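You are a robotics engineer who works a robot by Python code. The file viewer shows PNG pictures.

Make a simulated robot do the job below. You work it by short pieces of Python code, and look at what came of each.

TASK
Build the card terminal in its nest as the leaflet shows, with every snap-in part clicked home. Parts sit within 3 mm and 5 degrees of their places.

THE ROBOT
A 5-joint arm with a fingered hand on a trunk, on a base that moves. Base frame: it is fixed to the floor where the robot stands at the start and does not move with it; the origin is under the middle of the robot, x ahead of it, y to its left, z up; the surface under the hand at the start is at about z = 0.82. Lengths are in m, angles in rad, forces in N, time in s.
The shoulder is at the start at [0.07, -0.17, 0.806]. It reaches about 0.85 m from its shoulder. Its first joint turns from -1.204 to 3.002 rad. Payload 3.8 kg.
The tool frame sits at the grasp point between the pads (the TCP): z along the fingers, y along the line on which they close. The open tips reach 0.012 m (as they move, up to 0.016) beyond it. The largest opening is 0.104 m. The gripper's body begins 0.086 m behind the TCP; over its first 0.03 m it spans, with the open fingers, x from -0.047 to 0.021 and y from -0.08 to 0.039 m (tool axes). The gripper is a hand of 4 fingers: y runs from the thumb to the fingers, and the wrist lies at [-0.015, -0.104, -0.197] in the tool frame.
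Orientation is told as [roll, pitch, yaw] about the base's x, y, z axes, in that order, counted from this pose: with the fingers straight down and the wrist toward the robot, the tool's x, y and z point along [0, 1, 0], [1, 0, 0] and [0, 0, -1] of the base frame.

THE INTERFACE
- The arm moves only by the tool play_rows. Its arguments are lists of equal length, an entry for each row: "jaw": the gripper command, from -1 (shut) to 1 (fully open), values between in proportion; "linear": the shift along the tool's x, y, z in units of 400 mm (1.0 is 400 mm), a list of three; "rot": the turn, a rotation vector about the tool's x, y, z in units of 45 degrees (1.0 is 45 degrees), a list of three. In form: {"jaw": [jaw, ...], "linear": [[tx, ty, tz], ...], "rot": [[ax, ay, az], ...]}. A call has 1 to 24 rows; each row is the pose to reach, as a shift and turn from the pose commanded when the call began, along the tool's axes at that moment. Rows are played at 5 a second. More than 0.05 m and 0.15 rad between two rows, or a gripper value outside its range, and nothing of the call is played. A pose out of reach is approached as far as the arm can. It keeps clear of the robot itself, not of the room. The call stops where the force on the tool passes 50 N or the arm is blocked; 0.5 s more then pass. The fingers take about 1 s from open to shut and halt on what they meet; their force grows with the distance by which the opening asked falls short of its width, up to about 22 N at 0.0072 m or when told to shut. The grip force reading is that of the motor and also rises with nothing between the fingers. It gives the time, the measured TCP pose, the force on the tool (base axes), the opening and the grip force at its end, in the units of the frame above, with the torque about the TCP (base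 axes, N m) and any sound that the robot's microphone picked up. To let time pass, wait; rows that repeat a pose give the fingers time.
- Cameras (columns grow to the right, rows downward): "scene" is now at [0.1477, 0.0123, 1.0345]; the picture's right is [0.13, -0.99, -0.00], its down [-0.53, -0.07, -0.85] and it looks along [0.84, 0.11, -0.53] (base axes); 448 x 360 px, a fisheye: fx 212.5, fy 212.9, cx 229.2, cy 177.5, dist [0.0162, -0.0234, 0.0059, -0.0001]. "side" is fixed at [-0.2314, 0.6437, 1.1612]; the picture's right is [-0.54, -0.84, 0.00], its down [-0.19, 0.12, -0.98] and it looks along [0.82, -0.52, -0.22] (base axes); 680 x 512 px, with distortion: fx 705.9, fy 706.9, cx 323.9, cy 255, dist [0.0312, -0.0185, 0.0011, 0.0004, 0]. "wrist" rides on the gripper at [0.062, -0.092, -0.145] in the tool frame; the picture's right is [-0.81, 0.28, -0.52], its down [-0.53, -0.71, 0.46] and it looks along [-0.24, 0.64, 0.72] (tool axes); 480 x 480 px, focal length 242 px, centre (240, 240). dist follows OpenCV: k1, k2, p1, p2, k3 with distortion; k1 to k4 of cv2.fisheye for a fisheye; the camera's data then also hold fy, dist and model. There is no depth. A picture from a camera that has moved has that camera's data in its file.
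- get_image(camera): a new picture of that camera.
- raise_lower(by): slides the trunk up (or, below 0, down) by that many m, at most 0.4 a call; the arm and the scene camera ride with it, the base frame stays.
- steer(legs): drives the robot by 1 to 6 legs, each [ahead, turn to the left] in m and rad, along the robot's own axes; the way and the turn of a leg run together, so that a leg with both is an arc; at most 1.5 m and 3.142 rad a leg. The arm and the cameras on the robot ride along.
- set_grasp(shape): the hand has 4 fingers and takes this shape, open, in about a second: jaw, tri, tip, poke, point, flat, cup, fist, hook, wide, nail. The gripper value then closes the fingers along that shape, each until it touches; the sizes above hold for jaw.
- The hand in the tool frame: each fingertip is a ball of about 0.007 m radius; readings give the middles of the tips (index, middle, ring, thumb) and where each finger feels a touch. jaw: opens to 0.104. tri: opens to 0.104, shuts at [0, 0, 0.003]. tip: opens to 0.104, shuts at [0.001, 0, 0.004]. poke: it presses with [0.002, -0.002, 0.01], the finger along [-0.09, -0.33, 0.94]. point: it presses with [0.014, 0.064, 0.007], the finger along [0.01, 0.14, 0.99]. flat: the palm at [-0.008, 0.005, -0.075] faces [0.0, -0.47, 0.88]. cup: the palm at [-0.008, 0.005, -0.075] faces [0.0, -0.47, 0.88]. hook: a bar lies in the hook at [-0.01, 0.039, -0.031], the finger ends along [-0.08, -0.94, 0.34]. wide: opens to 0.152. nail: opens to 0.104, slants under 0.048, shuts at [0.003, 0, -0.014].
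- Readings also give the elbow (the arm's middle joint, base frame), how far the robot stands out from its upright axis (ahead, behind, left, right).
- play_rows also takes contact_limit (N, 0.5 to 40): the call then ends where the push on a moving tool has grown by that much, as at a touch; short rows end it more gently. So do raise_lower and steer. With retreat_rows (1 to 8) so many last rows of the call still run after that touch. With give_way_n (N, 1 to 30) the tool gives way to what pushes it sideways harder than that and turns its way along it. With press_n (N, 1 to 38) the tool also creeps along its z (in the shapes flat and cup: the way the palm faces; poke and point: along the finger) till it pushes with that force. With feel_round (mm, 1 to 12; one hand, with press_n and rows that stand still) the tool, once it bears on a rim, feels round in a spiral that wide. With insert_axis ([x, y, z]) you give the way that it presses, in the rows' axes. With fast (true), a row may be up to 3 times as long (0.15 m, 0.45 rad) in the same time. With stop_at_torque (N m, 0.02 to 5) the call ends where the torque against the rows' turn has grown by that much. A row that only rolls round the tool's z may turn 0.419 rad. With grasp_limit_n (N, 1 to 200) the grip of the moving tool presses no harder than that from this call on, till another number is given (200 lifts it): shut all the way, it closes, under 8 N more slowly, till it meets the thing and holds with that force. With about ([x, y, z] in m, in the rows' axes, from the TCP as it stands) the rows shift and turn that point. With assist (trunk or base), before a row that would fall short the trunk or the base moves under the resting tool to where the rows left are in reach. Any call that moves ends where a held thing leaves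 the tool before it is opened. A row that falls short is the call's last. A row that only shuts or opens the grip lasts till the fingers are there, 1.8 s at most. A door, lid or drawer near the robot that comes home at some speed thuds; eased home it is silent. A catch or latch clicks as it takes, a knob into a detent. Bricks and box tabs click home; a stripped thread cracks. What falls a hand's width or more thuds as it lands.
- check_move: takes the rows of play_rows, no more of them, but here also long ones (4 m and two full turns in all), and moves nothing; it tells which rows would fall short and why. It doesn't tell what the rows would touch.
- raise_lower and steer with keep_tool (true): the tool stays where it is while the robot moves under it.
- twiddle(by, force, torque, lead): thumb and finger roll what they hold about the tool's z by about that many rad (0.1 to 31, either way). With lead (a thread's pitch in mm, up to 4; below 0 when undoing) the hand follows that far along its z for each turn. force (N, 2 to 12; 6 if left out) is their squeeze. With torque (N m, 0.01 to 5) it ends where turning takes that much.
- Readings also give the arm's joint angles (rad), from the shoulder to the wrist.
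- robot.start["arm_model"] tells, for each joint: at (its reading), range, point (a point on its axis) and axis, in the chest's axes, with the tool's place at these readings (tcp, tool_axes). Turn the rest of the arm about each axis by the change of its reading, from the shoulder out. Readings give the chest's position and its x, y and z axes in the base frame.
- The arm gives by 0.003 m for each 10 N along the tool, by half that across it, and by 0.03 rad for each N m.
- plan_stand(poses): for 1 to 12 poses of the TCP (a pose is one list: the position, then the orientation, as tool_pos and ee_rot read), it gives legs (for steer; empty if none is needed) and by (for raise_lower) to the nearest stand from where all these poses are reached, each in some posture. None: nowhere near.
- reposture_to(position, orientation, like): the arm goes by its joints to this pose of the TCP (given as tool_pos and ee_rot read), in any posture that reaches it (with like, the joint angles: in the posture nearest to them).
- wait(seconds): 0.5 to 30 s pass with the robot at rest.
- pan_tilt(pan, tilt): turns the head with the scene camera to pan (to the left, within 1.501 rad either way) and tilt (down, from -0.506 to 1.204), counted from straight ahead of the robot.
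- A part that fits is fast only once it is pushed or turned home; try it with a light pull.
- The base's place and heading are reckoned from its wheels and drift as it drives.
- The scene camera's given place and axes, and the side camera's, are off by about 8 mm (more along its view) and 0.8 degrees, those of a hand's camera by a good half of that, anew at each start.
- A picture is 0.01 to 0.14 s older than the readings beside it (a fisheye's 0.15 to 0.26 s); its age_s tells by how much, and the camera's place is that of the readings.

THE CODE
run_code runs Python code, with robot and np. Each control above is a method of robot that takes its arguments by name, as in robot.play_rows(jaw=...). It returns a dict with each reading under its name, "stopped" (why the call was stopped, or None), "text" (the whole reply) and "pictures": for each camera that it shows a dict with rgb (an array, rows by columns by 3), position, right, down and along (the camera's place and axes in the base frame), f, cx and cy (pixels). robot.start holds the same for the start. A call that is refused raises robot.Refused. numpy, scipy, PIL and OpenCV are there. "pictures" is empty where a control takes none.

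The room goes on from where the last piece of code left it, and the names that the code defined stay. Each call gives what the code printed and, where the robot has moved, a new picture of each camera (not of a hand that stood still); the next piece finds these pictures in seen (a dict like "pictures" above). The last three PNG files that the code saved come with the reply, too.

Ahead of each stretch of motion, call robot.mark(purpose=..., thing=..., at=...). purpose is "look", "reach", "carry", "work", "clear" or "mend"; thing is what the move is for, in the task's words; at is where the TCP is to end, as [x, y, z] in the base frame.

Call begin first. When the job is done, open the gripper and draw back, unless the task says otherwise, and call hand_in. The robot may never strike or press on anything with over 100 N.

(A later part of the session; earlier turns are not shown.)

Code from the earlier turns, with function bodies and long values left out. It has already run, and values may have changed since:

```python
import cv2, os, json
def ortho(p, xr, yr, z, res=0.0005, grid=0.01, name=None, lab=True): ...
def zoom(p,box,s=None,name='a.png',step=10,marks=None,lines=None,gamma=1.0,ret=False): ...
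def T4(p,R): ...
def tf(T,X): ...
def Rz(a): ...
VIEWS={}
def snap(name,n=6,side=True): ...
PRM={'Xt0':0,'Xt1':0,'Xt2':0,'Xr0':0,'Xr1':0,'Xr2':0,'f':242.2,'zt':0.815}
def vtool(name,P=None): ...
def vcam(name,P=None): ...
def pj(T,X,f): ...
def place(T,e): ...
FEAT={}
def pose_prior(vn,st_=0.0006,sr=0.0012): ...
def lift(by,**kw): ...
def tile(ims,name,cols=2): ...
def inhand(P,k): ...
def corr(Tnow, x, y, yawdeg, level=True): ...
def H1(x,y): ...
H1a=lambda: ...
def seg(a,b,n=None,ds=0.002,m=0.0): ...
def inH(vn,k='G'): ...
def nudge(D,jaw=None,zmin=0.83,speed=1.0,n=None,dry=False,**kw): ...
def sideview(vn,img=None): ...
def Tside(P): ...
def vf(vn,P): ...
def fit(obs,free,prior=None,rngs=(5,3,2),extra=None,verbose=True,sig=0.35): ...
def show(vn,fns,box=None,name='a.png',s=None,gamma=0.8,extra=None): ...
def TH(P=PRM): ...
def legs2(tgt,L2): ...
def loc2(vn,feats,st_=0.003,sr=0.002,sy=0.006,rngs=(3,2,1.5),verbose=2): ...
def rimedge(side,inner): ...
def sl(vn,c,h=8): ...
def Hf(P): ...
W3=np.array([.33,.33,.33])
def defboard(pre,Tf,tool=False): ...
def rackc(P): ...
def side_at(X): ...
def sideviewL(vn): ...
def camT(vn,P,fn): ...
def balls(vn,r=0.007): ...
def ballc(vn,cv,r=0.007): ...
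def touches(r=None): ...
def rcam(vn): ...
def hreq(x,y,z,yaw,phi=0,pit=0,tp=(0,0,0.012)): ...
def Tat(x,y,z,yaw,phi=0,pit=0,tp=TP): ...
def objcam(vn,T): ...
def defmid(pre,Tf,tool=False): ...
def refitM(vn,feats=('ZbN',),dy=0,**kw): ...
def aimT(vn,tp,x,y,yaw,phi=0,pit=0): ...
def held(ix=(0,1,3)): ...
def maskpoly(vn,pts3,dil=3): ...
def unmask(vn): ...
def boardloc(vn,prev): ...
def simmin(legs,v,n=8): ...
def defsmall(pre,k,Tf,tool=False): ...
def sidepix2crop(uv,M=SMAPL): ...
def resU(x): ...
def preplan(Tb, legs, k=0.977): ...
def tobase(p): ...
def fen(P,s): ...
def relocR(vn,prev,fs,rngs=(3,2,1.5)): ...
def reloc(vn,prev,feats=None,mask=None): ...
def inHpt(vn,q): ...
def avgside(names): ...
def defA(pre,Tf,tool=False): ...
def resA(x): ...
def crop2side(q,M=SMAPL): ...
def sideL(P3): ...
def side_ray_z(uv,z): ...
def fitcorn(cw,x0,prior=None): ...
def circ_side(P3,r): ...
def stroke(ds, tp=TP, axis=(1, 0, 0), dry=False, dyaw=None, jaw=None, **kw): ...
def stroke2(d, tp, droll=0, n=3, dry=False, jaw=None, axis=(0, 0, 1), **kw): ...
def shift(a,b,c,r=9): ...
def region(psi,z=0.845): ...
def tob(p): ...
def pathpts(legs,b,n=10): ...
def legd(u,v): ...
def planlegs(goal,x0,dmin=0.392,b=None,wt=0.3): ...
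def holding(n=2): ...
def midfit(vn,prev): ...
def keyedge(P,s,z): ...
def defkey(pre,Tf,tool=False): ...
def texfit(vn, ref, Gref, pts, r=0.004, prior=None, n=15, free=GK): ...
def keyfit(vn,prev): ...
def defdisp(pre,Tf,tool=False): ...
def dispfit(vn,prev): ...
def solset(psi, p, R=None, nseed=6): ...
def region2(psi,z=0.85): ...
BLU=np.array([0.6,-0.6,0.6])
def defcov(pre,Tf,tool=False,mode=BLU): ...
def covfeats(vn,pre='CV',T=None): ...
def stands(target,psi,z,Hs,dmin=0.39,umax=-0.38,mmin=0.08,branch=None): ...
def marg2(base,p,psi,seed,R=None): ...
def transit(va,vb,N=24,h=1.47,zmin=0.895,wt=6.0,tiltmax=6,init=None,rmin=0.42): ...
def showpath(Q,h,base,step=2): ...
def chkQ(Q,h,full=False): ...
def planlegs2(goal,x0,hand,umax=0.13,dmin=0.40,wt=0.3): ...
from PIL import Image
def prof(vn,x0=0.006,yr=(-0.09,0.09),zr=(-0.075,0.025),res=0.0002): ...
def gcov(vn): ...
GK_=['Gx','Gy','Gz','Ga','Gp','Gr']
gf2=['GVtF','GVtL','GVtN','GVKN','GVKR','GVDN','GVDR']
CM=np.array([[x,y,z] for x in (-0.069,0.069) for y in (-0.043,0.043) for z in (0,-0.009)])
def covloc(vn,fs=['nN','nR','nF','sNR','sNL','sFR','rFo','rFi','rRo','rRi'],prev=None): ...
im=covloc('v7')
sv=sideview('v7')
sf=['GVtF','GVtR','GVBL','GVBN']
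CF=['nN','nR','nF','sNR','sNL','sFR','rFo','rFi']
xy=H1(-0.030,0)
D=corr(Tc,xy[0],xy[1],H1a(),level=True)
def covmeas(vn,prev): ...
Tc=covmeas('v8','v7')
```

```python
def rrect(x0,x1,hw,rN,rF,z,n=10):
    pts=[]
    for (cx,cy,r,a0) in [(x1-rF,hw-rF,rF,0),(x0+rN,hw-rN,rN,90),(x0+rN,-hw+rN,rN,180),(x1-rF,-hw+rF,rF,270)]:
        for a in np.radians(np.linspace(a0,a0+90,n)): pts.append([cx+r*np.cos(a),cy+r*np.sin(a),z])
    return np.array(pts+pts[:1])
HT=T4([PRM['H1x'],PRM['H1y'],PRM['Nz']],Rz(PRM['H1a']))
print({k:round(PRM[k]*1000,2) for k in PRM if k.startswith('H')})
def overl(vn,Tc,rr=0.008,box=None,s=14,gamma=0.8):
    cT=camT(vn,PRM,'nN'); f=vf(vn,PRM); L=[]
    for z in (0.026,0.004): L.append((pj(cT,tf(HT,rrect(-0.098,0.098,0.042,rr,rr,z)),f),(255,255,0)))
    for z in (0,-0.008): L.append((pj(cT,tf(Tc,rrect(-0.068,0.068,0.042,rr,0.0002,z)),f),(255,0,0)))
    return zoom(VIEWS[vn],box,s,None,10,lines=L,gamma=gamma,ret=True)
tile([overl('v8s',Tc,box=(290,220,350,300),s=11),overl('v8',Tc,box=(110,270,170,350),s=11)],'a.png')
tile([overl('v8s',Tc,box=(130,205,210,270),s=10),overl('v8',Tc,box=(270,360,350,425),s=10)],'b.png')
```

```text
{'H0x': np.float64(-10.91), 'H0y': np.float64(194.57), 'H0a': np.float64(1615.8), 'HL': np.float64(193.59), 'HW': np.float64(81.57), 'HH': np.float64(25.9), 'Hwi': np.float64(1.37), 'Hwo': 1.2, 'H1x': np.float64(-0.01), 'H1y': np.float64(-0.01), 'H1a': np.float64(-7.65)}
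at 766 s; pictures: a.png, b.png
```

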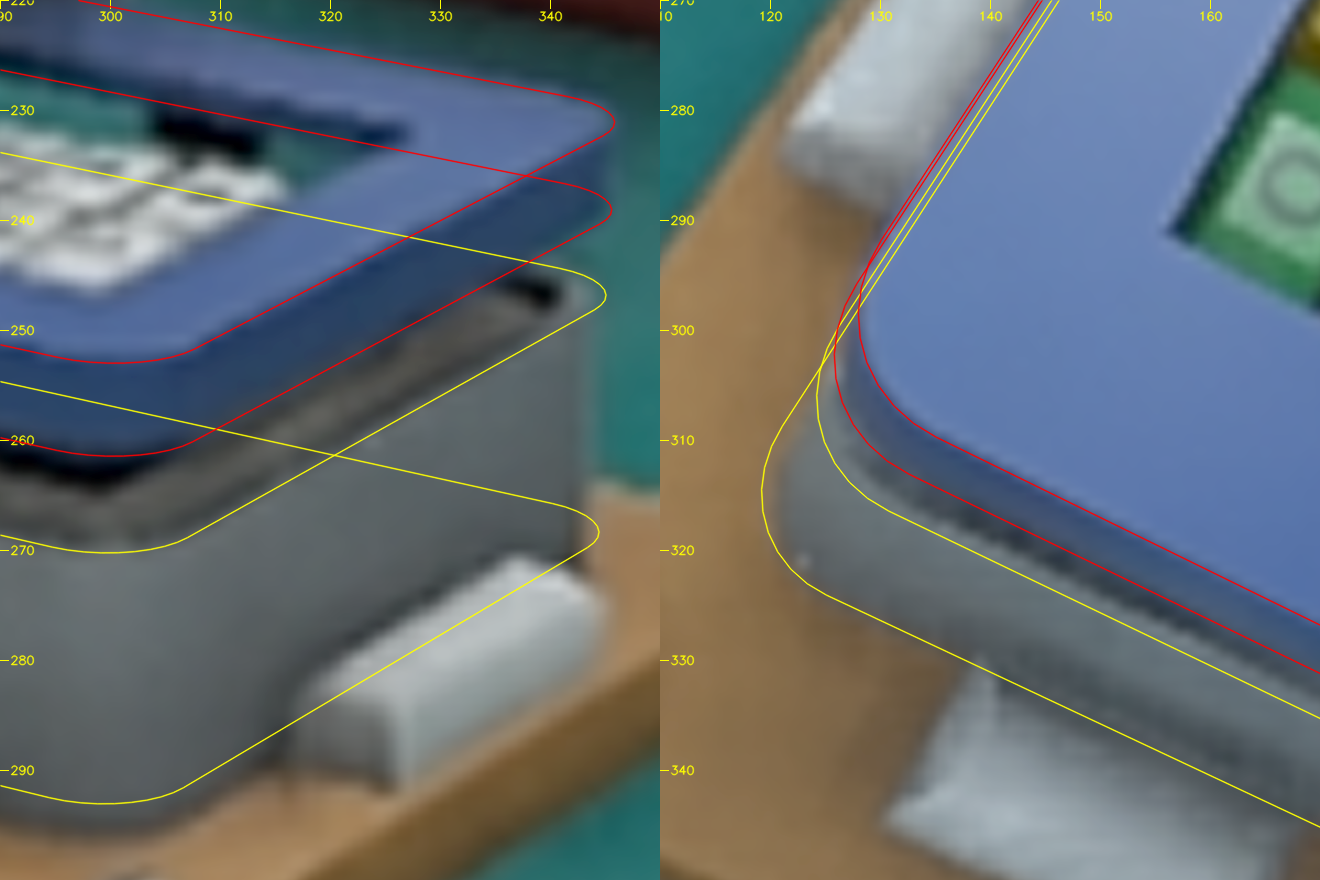

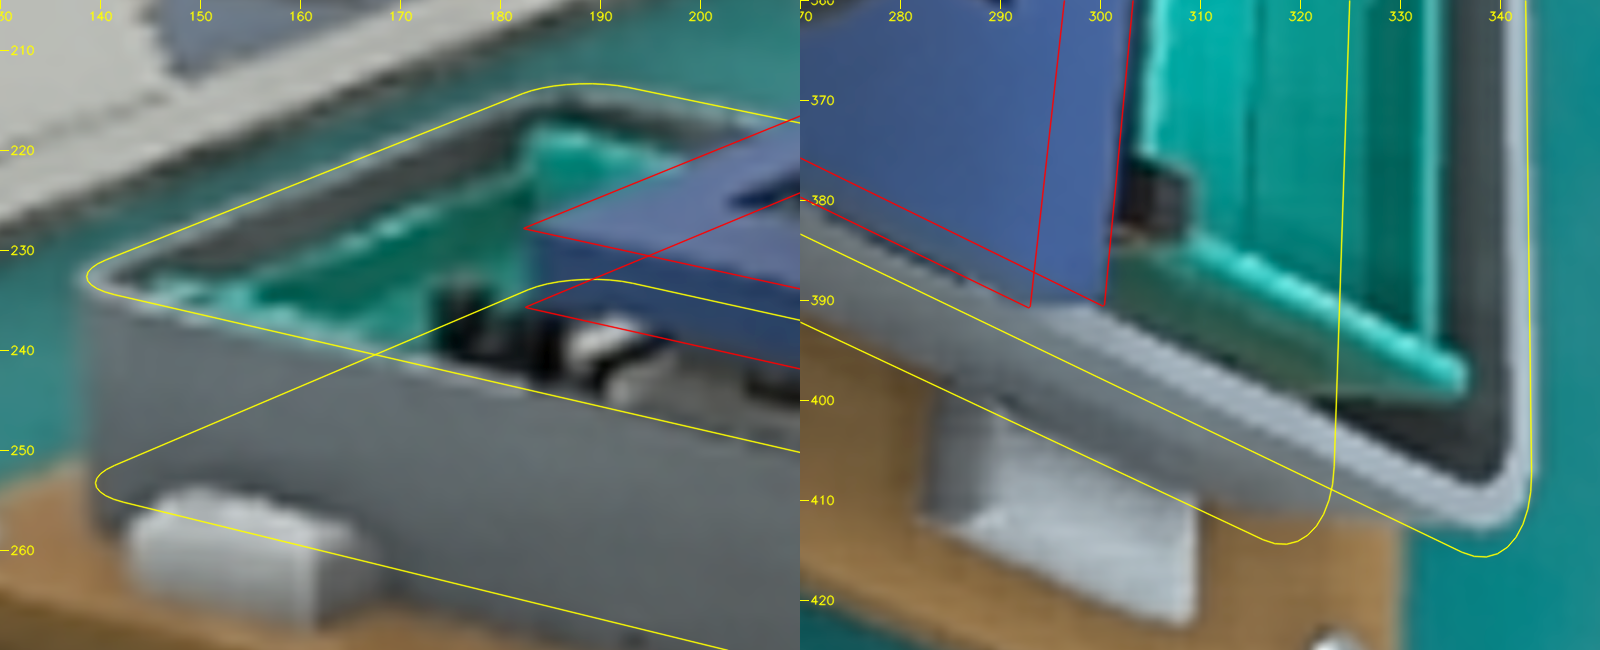

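```python
print(FEAT['rRo'][1:],FEAT['rRi'][1:],FEAT['rLo'][1:])
print((FEAT['rRo'][0](PRM)[0][[0,-1]]*1000).round(1),(FEAT['rRi'][0](PRM)[0][[0,-1]]*1000).round(1),(FEAT['rLo'][0](PRM)[0][[0,-1]]*1000).round(1),(FEAT['rFo'][0](PRM)[0][[0,-1]]*1000).round(1),(FEAT['rNo'][0](PRM)[0][[0,-1]]*1000).round(1))
ims=[]
for vn in ['u9','u10','u11','v0','v1','v3','v7','v8']:
    o=ortho(objcam(vn,HT),(-0.105,0.105),(-0.05,0.05),0.026,res=0.00025,grid=0)
    for yy in (-0.042,-0.0396,0.0396,0.042):
        c=int(round((0.05-yy)/0.00025)); o[::6,c]=(255,0,0)
    for xx in (-0.098,0.098):
        r_=int(round((0.105-xx)/0.00025)); o[r_,::6]=(255,0,0)
    cv2.putText(o,vn,(5,15),0,0.5,(255,255,0),1); ims.append(o)
tile(ims[:4],'a.png',cols=4); tile(ims[4:],'b.png',cols=4)
```

```text
((0.1, 0.3, 0.6), 8) ((0.1, 0.3, 0.6), 8) ((0.1, 0.3, 0.6), 8)
[[-88.3 -41.3 855.5]
 [ 87.7 -42.7 855.5]] [[-74.3 -39.  855.5]
 [ 37.7 -39.9 855.5]] [[-73.7  42.6 855.5]
 [ 38.3  41.7 855.5]] [[ 97.7 -31.8 855.5]
 [ 98.2  30.2 855.5]] [[-97.8  31.7 855.5]
 [-98.2 -30.3 855.5]]
at 766 s; pictures: a.png, b.png
```

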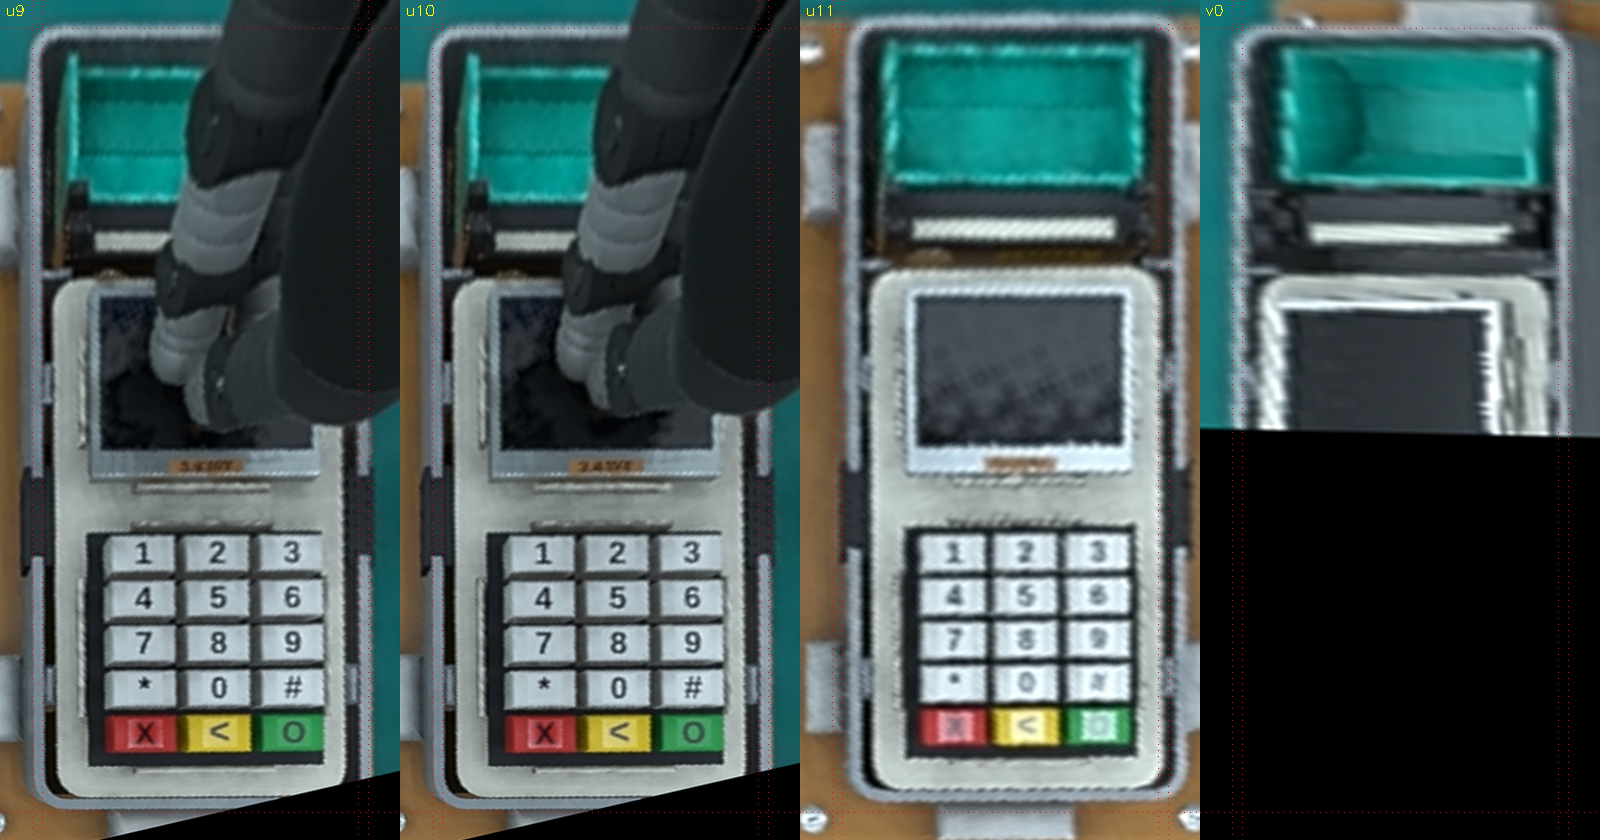

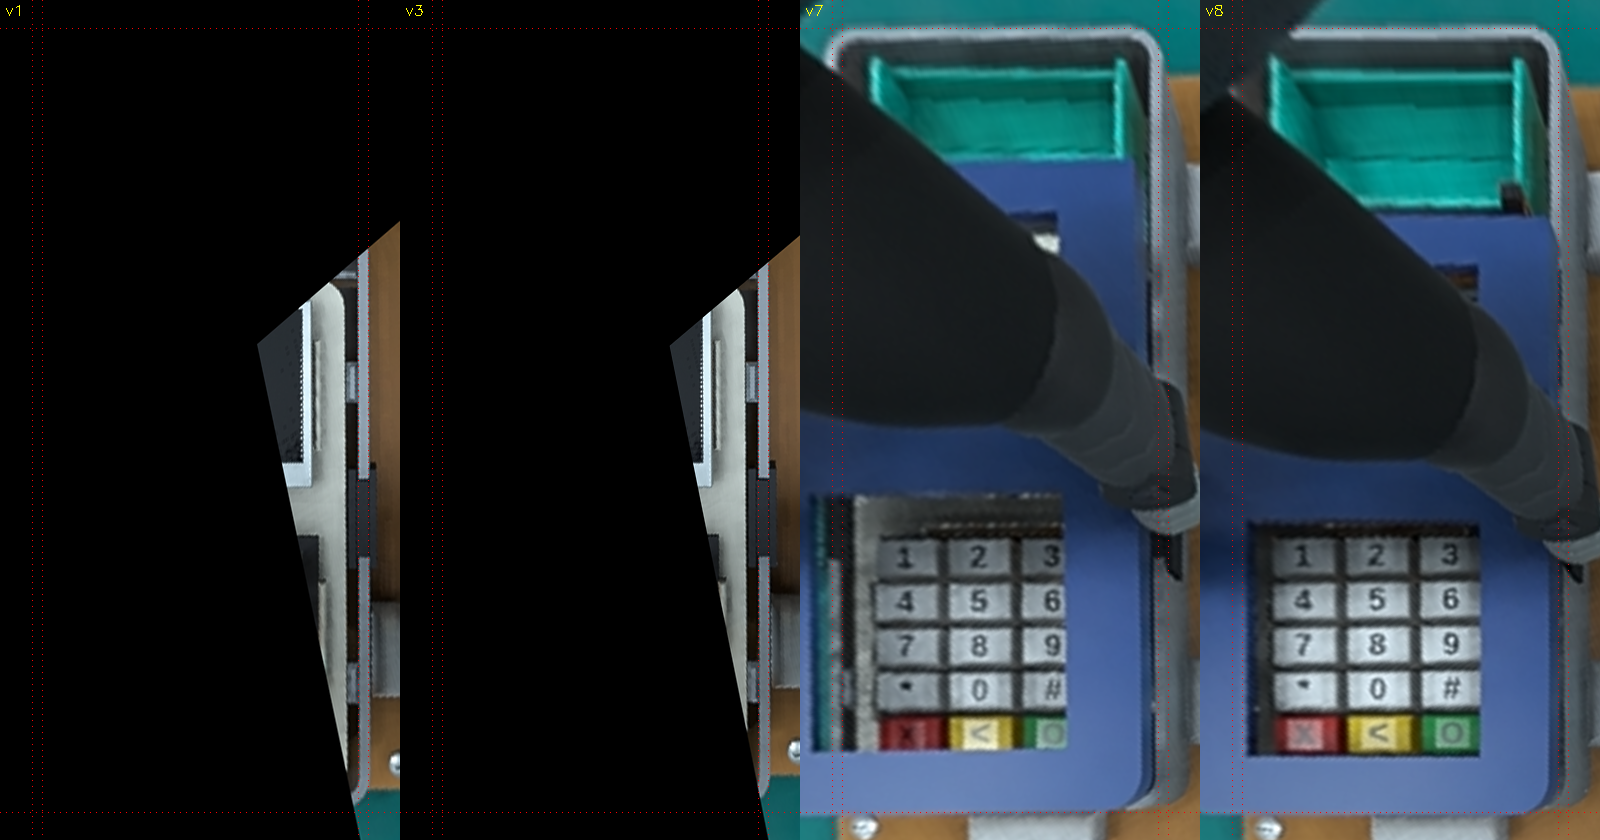

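```python
HTf=lambda P: T4([P['H1x'],P['H1y'],P['Nz']],Rz(P['H1a']))
H1old={k:PRM[k] for k in ['H1x','H1y','H1a']}
ORG=np.array([-0.7,0,0.7])   # grey inside, orange outside
FEAT['rRo2']=((lambda P: place(HTf(P),seg((0.048,-0.042,0.026),(0.088,-0.042,0.026),14))),W3,8)
FEAT['rRi2']=((lambda P: place(HTf(P),seg((0.088,-0.0396,0.026),(0.058,-0.0396,0.026),12))),W3,8)
FEAT['hbR']=((lambda P: place(HTf(P),tuple(np.vstack(z_) for z_ in zip(seg((-0.090,-0.042,P['Hzb']),(-0.082,-0.042,P['Hzb']),4),seg((-0.05,-0.042,P['Hzb']),(-0.03,-0.042,P['Hzb']),8),seg((0.005,-0.042,P['Hzb']),(0.048,-0.042,P['Hzb']),14))))),ORG,8)
def sil(P,cx,cy,r,cam,side,z0,z1,n=8):
    # vertical silhouette of a rounded corner as seen from cam (bench frame)
    c=tf(HTf(P),[cx,cy,0]); d=c[:2]-cam[:2]; L=np.linalg.norm(d); d/=L; nn=side*np.array([d[1],-d[0]]); q=c[:2]+r*nn
    a,b=(q[0],q[1],c[2]+z0),(q[0],q[1],c[2]+z1)
    return seg(a,b,n) if side>0 else seg(b,a,n)
PRM['Hzb']=0.0; PRM['Hrc']=0.008
cs=Tside(PRM)[:3,3]; cw=vcam('v8')['position']
FEAT['sNRs']=((lambda P: sil(P,-0.098+P['Hrc'],-0.042+P['Hrc'],P['Hrc'],cs,1,0.012,0.023)),'any',5)
FEAT['sFLs']=((lambda P: sil(P,0.098-P['Hrc'],0.042-P['Hrc'],P['Hrc'],cs,-1,0.008,0.022)),'any',5)
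hw=['rRo2','rRi2','rFo','rFi','hbR']; hs=['sNRs','sFLs']
fit([(vn,f) for vn in ['v7','v8'] for f in hw]+[('v8s',f) for f in hs],['H1x','H1y','H1a','Hzb','Hrc'],{'H1x':(0,0.003),'H1y':(0,0.003),'H1a':(0,0.02),'Hzb':(0,0.0005),'Hrc':(0.008,0.001)},rngs=(5,3,2))
HT=HTf(PRM); show('v8',hw,box=(100,290,350,440),name='c.png',s=6); Tc=inH('v8')
tile([overl('v8s',Tc,box=(290,220,350,300),s=11),overl('v8',Tc,box=(110,270,170,350),s=11)],'a.png')
tile([overl('v8s',Tc,box=(130,205,210,270),s=10),overl('v8',Tc,box=(270,360,350,425),s=10)],'b.png')
```

```text
v7:rRo2 14/14 0.27 | v7:rRi2 12/12 0.17 | v7:rFo 18/18 0.35 | v7:rFi 18/18 0.25 | v7:hbR 26/26 0.35 | v8:rRo2 14/14 0.16 | v8:rRi2 12/12 0.42 | v8:rFo 13/18 0.36 | v8:rFi 14/18 0.26 | v8:hbR 25/26 0.31 | v8s:sNRs 8/8 0.22 | v8s:sFLs 8/8 0.38
H1x=-0.01(0.10)  H1y=1.44(0.08)  H1a=-0.04(0.06)  Hzb=-0.33(0.39)  Hrc=7.98(0.41)
part in housing frame [-30.32  -1.28  42.15] mm [ 0.4   0.02 -0.37] deg
at 766 s; pictures: c.png, a.png, b.png
```

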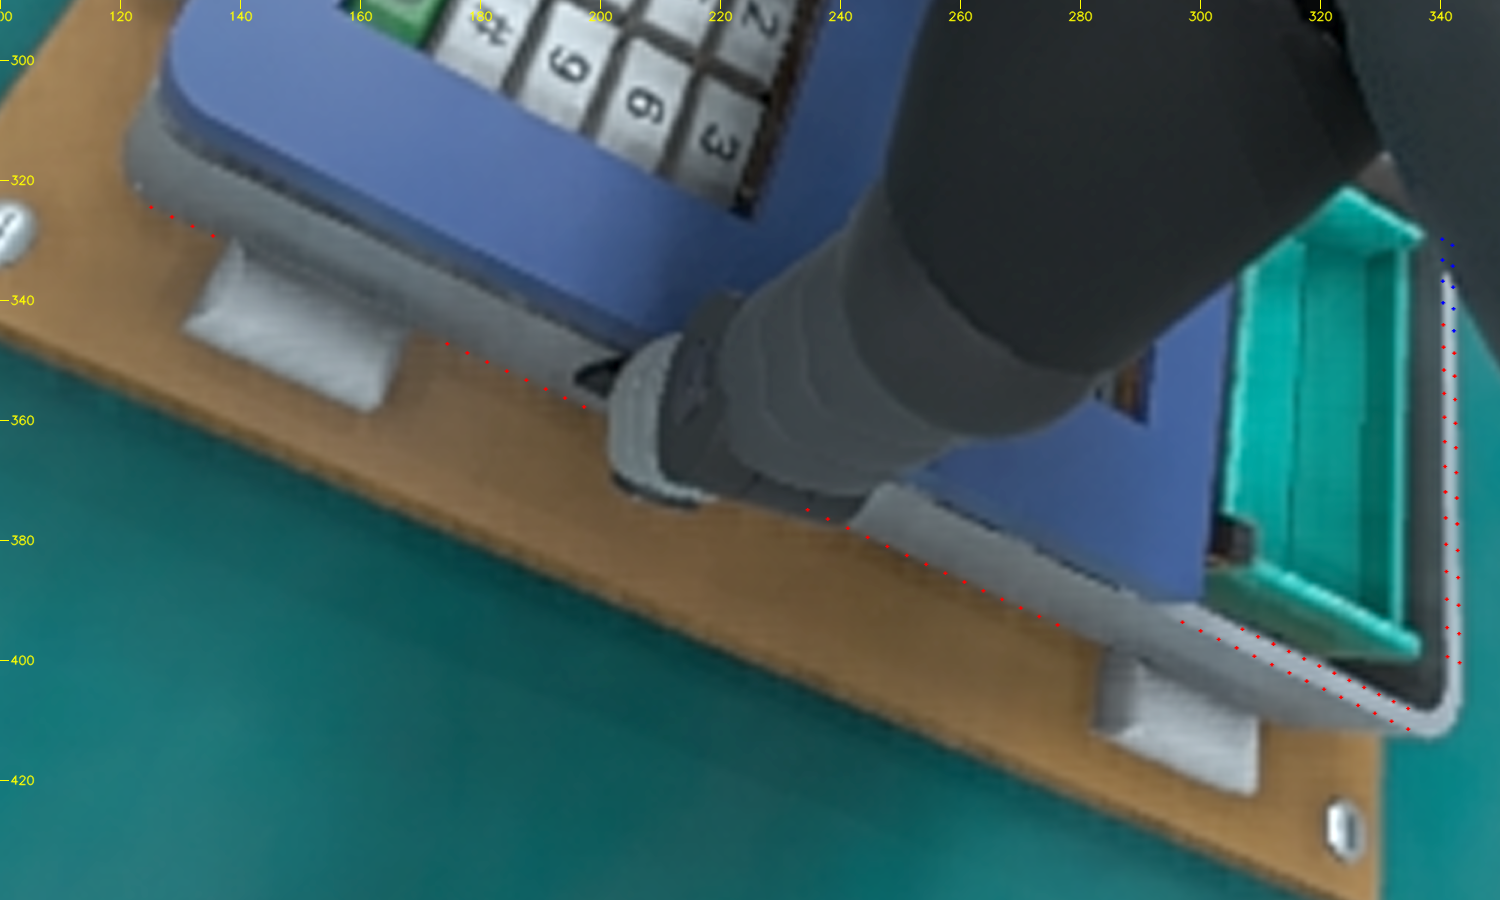

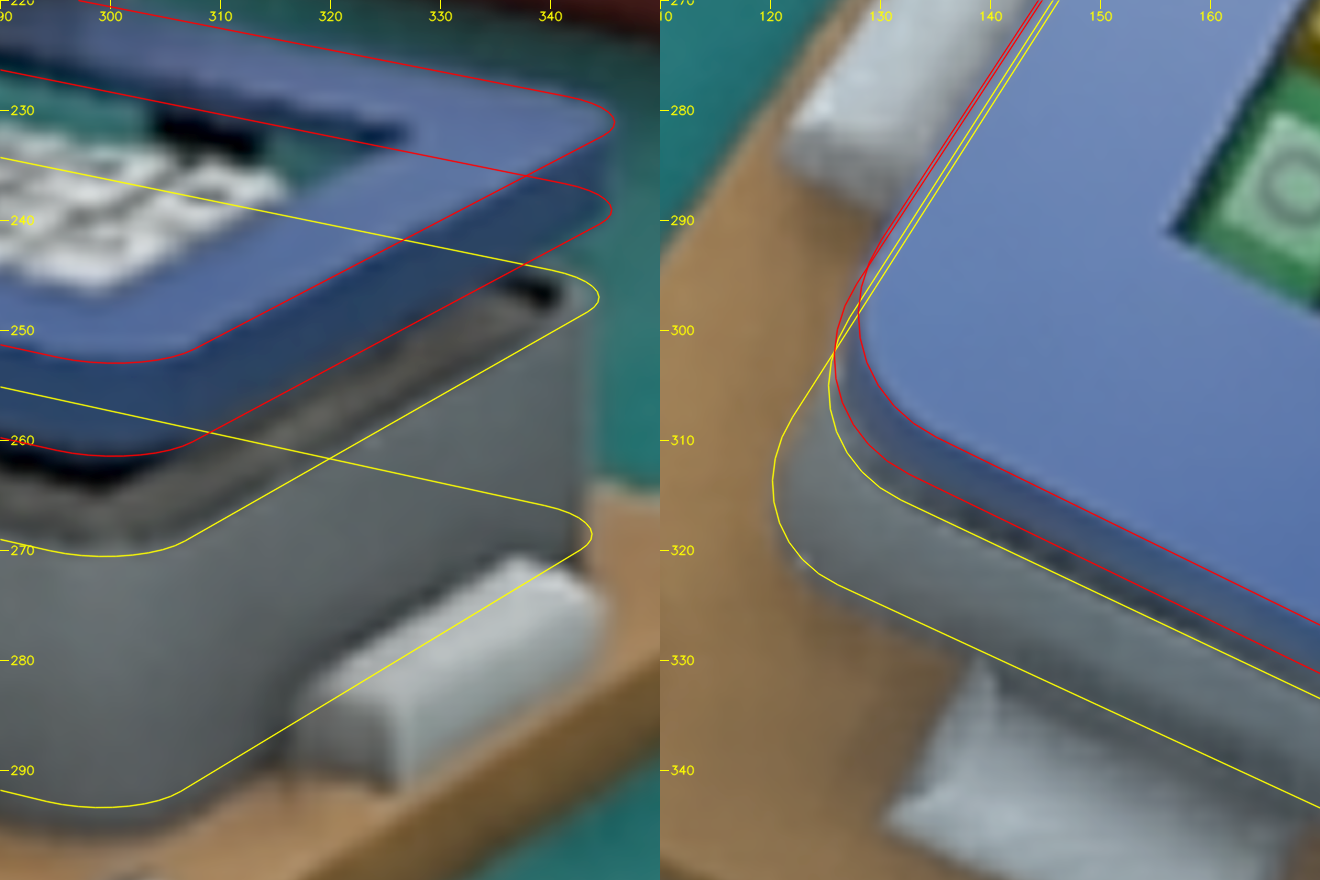

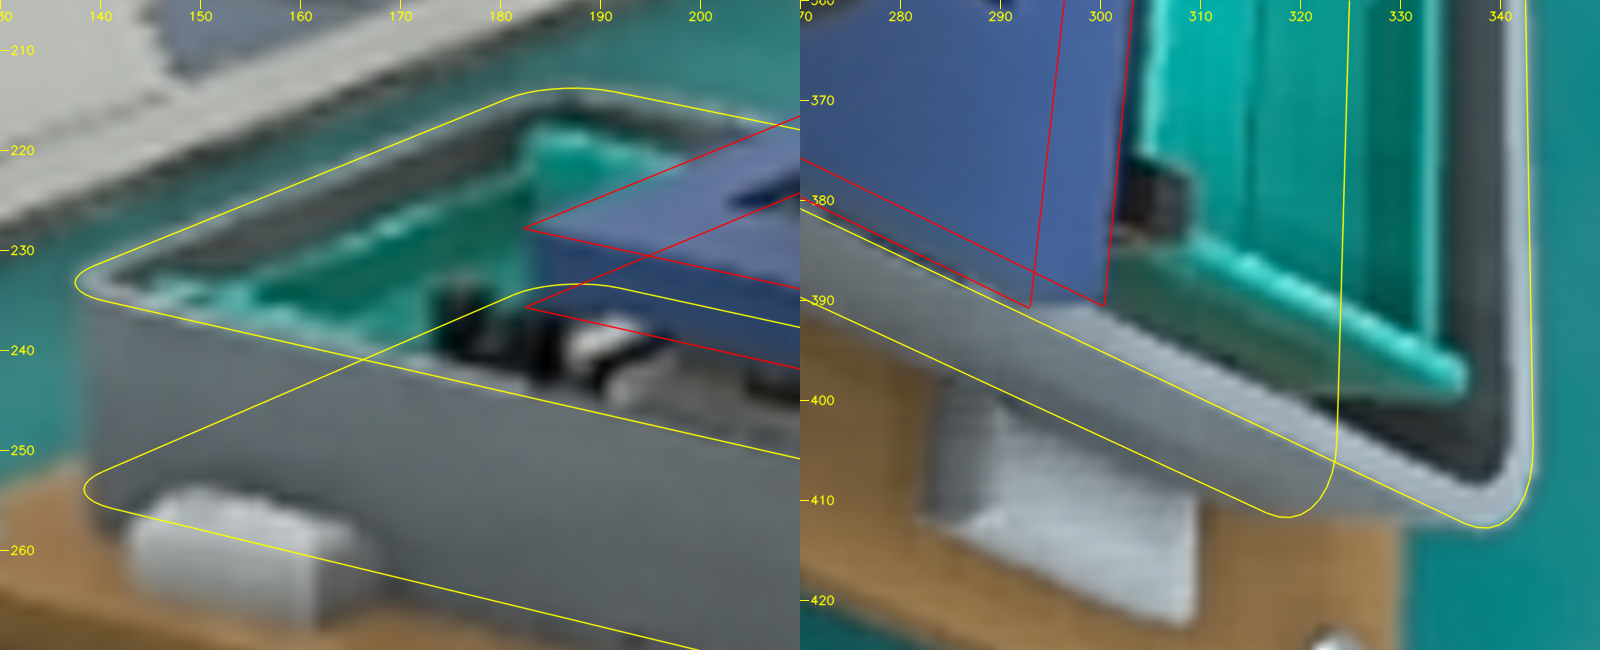

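```python
PRM.update(H1old); HT=HTf(PRM)
CF=['nN','nRt','nRb','sNR','sNL','sFR','rFo','rFi','rRo2','rRi2','hbR']
for k in pose_prior('v8'): PRM[k]=PRM[k]
PRM['v8.t1']-=0.0014
covloc('v8',CF,prev='v8'); sv='v8s'
fit([('v8',f) for f in gf2+['GVTR']]+[(sv,f) for f in sf],GK_,{k:(PRM[k],0.0007 if k[1] in 'xyz' else 0.012) for k in GK_},rngs=(2,1.5))
Tc=inH('v8')
H2={k:PRM[k] for k in H1old}
fit([('v8s',f) for f in hs],['H1x','H1y'],{'H1x':(0,0.001),'H1y':(0,0.001)},rngs=(3,2)); PRM.update(H2)
fit([(sideview('v0'),f) for f in hs],['H1x','H1y'],{'H1x':(0,0.001),'H1y':(0,0.001)},rngs=(3,2)); PRM.update(H2)
xy=H1(-0.030,0); D=corr(Tc,xy[0],xy[1],H1a(),level=False); print(nudge(D,dry=True))
```

```text
v8:nN 20/20 0.12 | v8:nRt 21/30 0.28 | v8:nRb 30/30 0.35 | v8:sNR 9/10 0.44 | v8:sNL 5/10 0.52 | v8:sFR 10/10 0.48 | v8:rFo 13/18 0.33 | v8:rFi 14/18 0.29 | v8:rRo2 12/14 0.37 | v8:rRi2 12/12 0.81 | v8:hbR 25/26 0.47
v8.t0=-0.18(0.14)  v8.t1=-3.97(0.10)  v8.t2=-0.50(0.23)  v8.r0=0.10(0.10)  v8.r1=-0.09(0.11)  v8.r2=0.67(0.04)
v8:GVtF 6/14 0.09 | v8:GVtL 9/24 0.37 | v8:GVtN 12/14 0.37 | v8:GVKN 10/10 0.19 | v8:GVKR 3/10 0.65 | v8:GVDN 0/10 0.00 | v8:GVDR 2/10 0.14 | v8:GVTR 10/24 0.10 | v8s:GVtF 10/14 0.71 | v8s:GVtR 21/24 0.42 | v8s:GVBL 15/24 0.50 | v8s:GVBN 5/14 0.98
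Gx=2.61(0.09)  Gy=0.40(0.12)  Gz=-3.02(0.10)  Ga=0.36(0.16)  Gp=-1.27(0.12)  Gr=0.11(0.15)
part in housing frame [-30.16  -1.44  41.92] mm [ 0.62 -0.04 -0.05] deg
v8s:sNRs 8/8 0.23 | v8s:sFLs 8/8 0.44
H1x=0.26(0.48)  H1y=0.80(0.71)
v0s:sNRs 8/8 0.34 | v0s:sFLs 8/8 0.41
H1x=0.31(0.48)  H1y=0.79(0.70)
nudge mm [0.17 1.44 1.58] chest off -0.3
0.0015813782924393172
at 766 s; pictures: scene, wrist, side
```

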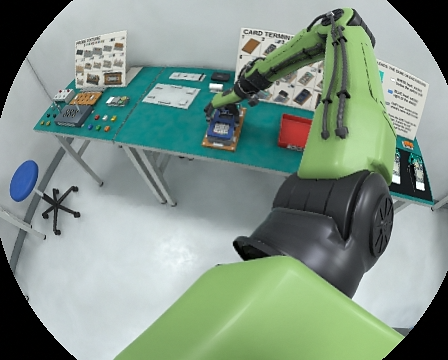

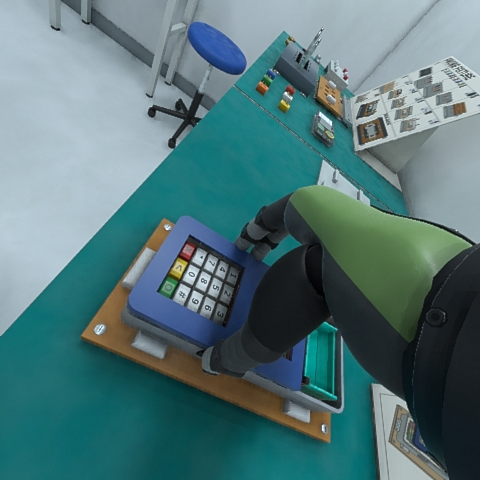

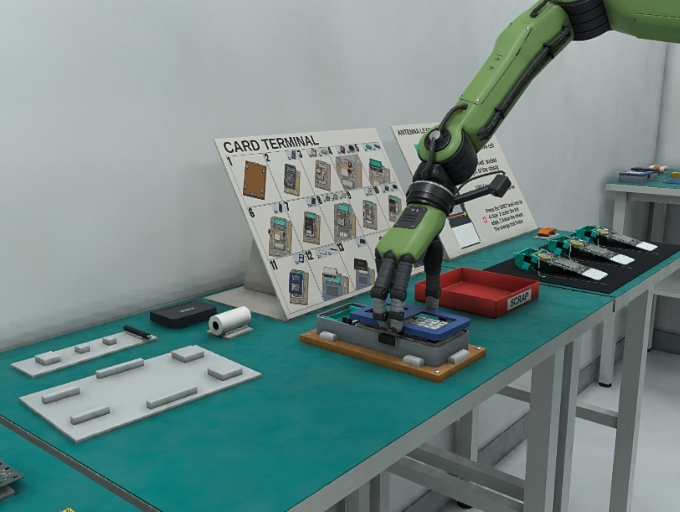

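```python
r=nudge(D); Tc=covmeas('v9','v8')
```

```text
nudge mm [0.17 1.44 1.58] chest off -0.3
t 766.2 stop None | tcp [-31.7   4.2 876.3] rpy [ 1.32 -0.4  88.48] | F [0.5, 0.3, 0.1] M [0.01, -0.03, -0.01] | w 0.0815 gf 5.2 | base [-637.3 -198. ] 60.77 chest 1.2101
   >> touch: [[0.0091, 0.0441, 0.0039], [-0.0086, 0.0429, 0.0035], -, [0.0, -0.0415, 0.0026]]
   >> joints allow a turn about the tool's z of: [0.0, 0.0]
v9:nN 20/20 0.12 | v9:nRt 18/30 0.30 | v9:nRb 30/30 0.36 | v9:sNR 9/10 0.40 | v9:sNL 4/10 0.45 | v9:sFR 9/10 0.62 | v9:rFo 13/18 0.34 | v9:rFi 15/18 0.25 | v9:rRo2 13/14 0.28 | v9:rRi2 12/12 0.71 | v9:hbR 26/26 0.39
v9.t0=-1.24(0.14)  v9.t1=-4.83(0.10)  v9.t2=-1.81(0.23)  v9.r0=0.25(0.10)  v9.r1=-0.01(0.11)  v9.r2=0.69(0.04)
v9:GVtF 6/14 0.24 | v9:GVtL 9/24 0.39 | v9:GVtN 10/14 0.46 | v9:GVKN 10/10 0.14 | v9:GVKR 3/10 0.72 | v9:GVDN 0/10 0.00 | v9:GVDR 2/10 0.10 | v9:GVTR 10/24 0.08 | v9s:GVtF 10/14 0.69 | v9s:GVtR 21/24 0.51 | v9s:GVBL 15/24 0.56 | v9s:GVBN 5/14 1.00
Gx=2.57(0.10)  Gy=0.27(0.12)  Gz=-2.82(0.10)  Ga=0.25(0.16)  Gp=-1.36(0.13)  Gr=-0.02(0.15)
v9:nN 20/20 0.12 | v9:nRt 18/30 0.29 | v9:nRb 30/30 0.34 | v9:sNR 9/10 0.39 | v9:sNL 5/10 0.67 | v9:sFR 9/10 0.66 | v9:rFo 13/18 0.36 | v9:rFi 15/18 0.22 | v9:rRo2 13/14 0.23 | v9:rRi2 12/12 0.64 | v9:hbR 26/26 0.38
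v9.t0=-1.18(0.14)  v9.t1=-4.94(0.10)  v9.t2=-1.66(0.23)  v9.r0=0.38(0.10)  v9.r1=0.05(0.11)  v9.r2=0.71(0.04)
part in housing frame [-30.37  -0.7   42.25] mm [ 0.77  0.01 -0.13] deg
at 766 s; pictures: scene, wrist, side, a.png, b.png
```

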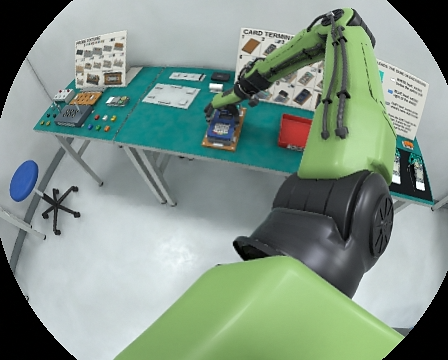

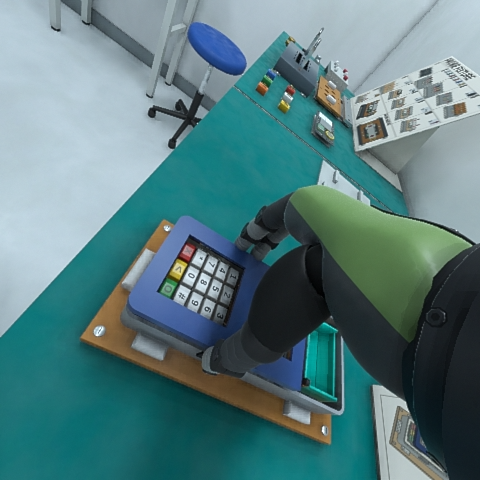

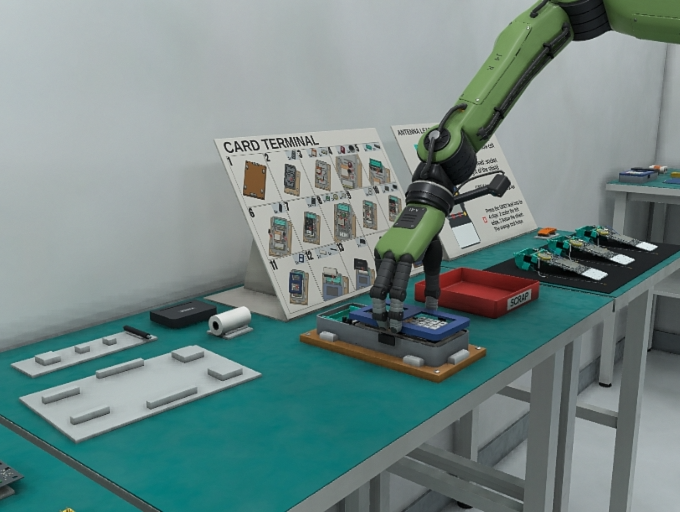

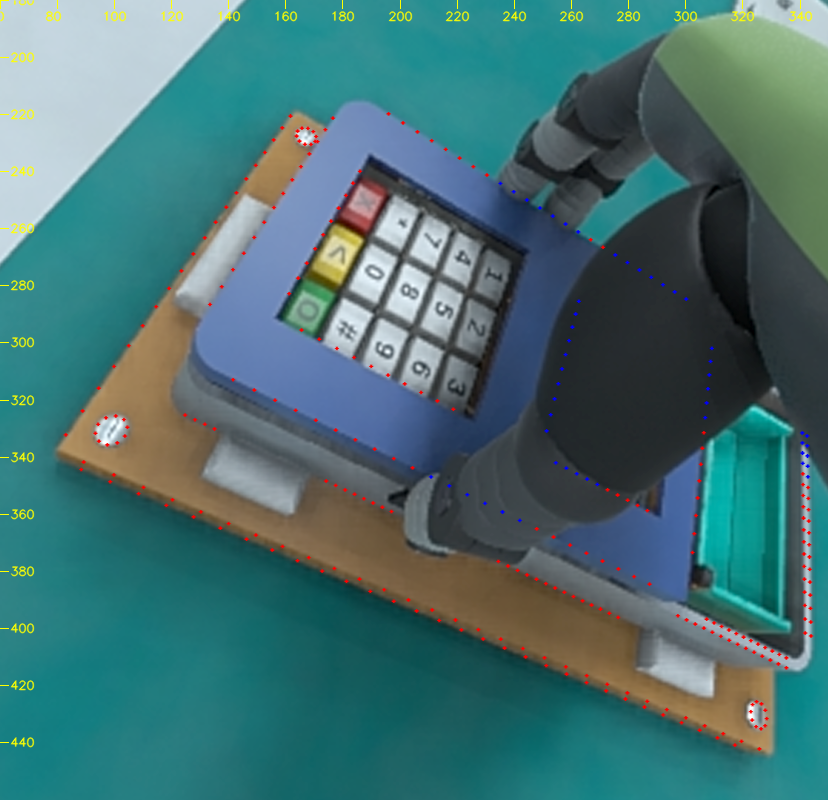

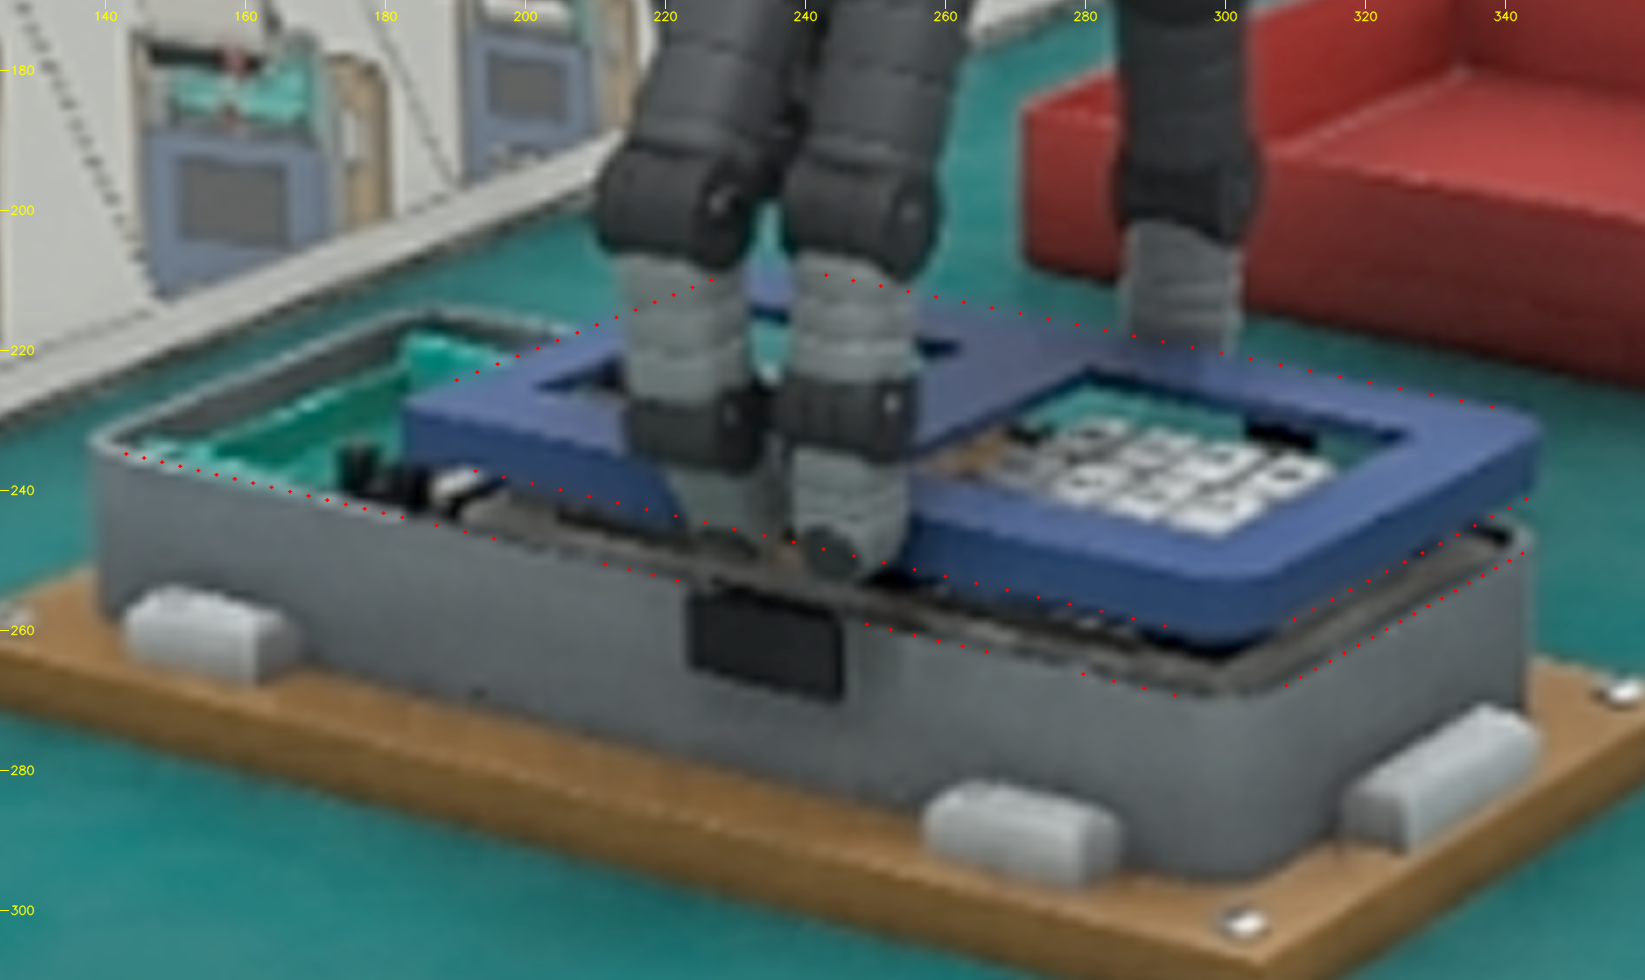

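```python
r=lift(-0.009,contact_limit=3); print(touches(), r.get('sound')); Tc=covmeas('v10','v9')
```

```text
t 767.5 stop None | tcp [-33.3   3.  867.6] rpy [ 1.32 -0.4  88.6 ] | F [0.4, 0.4, 1.0] M [0.03, -0.03, 0.04] | w 0.0788 gf 5.2 | base [-637.2 -198.1] 60.78 chest 1.2003
   >> touch: [[0.0091, 0.0425, 0.0041], [-0.0094, 0.0431, 0.0046], -, [0.0002, -0.0413, 0.003]]
[[0.0091, 0.0425, 0.0041], [-0.0094, 0.0431, 0.0046], None, [0.0002, -0.0413, 0.003]] None
v10:nN 20/20 0.13 | v10:nRt 26/30 0.33 | v10:nRb 30/30 0.42 | v10:sNR 9/10 0.51 | v10:sNL 5/10 0.56 | v10:sFR 9/10 0.64 | v10:rFo 9/18 0.27 | v10:rFi 10/18 0.26 | v10:rRo2 14/14 0.21 | v10:rRi2 12/12 0.62 | v10:hbR 25/26 0.32
v10.t0=0.85(0.12)  v10.t1=-3.28(0.08)  v10.t2=-1.29(0.23)  v10.r0=0.51(0.10)  v10.r1=0.09(0.10)  v10.r2=0.64(0.04)
v10:GVtF 6/14 1.11 | v10:GVtL 9/24 0.29 | v10:GVtN 14/14 0.32 | v10:GVKN 10/10 0.24 | v10:GVKR 4/10 1.00 | v10:GVDN 0/10 0.00 | v10:GVDR 2/10 0.22 | v10:GVTR 10/24 0.12 | v10s:GVtF 11/14 0.36 | v10s:GVtR 23/24 0.63 | v10s:GVBL 4/24 0.83 | v10s:GVBN 0/14 0.00
Gx=2.59(0.09)  Gy=0.30(0.13)  Gz=-2.65(0.13)  Ga=0.41(0.17)  Gp=-1.45(0.14)  Gr=-0.30(0.18)
v10:nN 20/20 0.13 | v10:nRt 26/30 0.32 | v10:nRb 30/30 0.41 | v10:sNR 9/10 0.50 | v10:sNL 5/10 0.49 | v10:sFR 9/10 0.67 | v10:rFo 9/18 0.28 | v10:rFi 10/18 0.25 | v10:rRo2 14/14 0.17 | v10:rRi2 12/12 0.57 | v10:hbR 25/26 0.32
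v10.t0=0.88(0.12)  v10.t1=-3.34(0.08)  v10.t2=-1.21(0.23)  v10.r0=0.61(0.10)  v10.r1=0.12(0.10)  v10.r2=0.65(0.04)
part in housing frame [-29.86  -0.22  34.17] mm [ 0.72 -0.01  0.1 ] deg
at 768 s; pictures: scene, wrist, side, a.png, b.png
```

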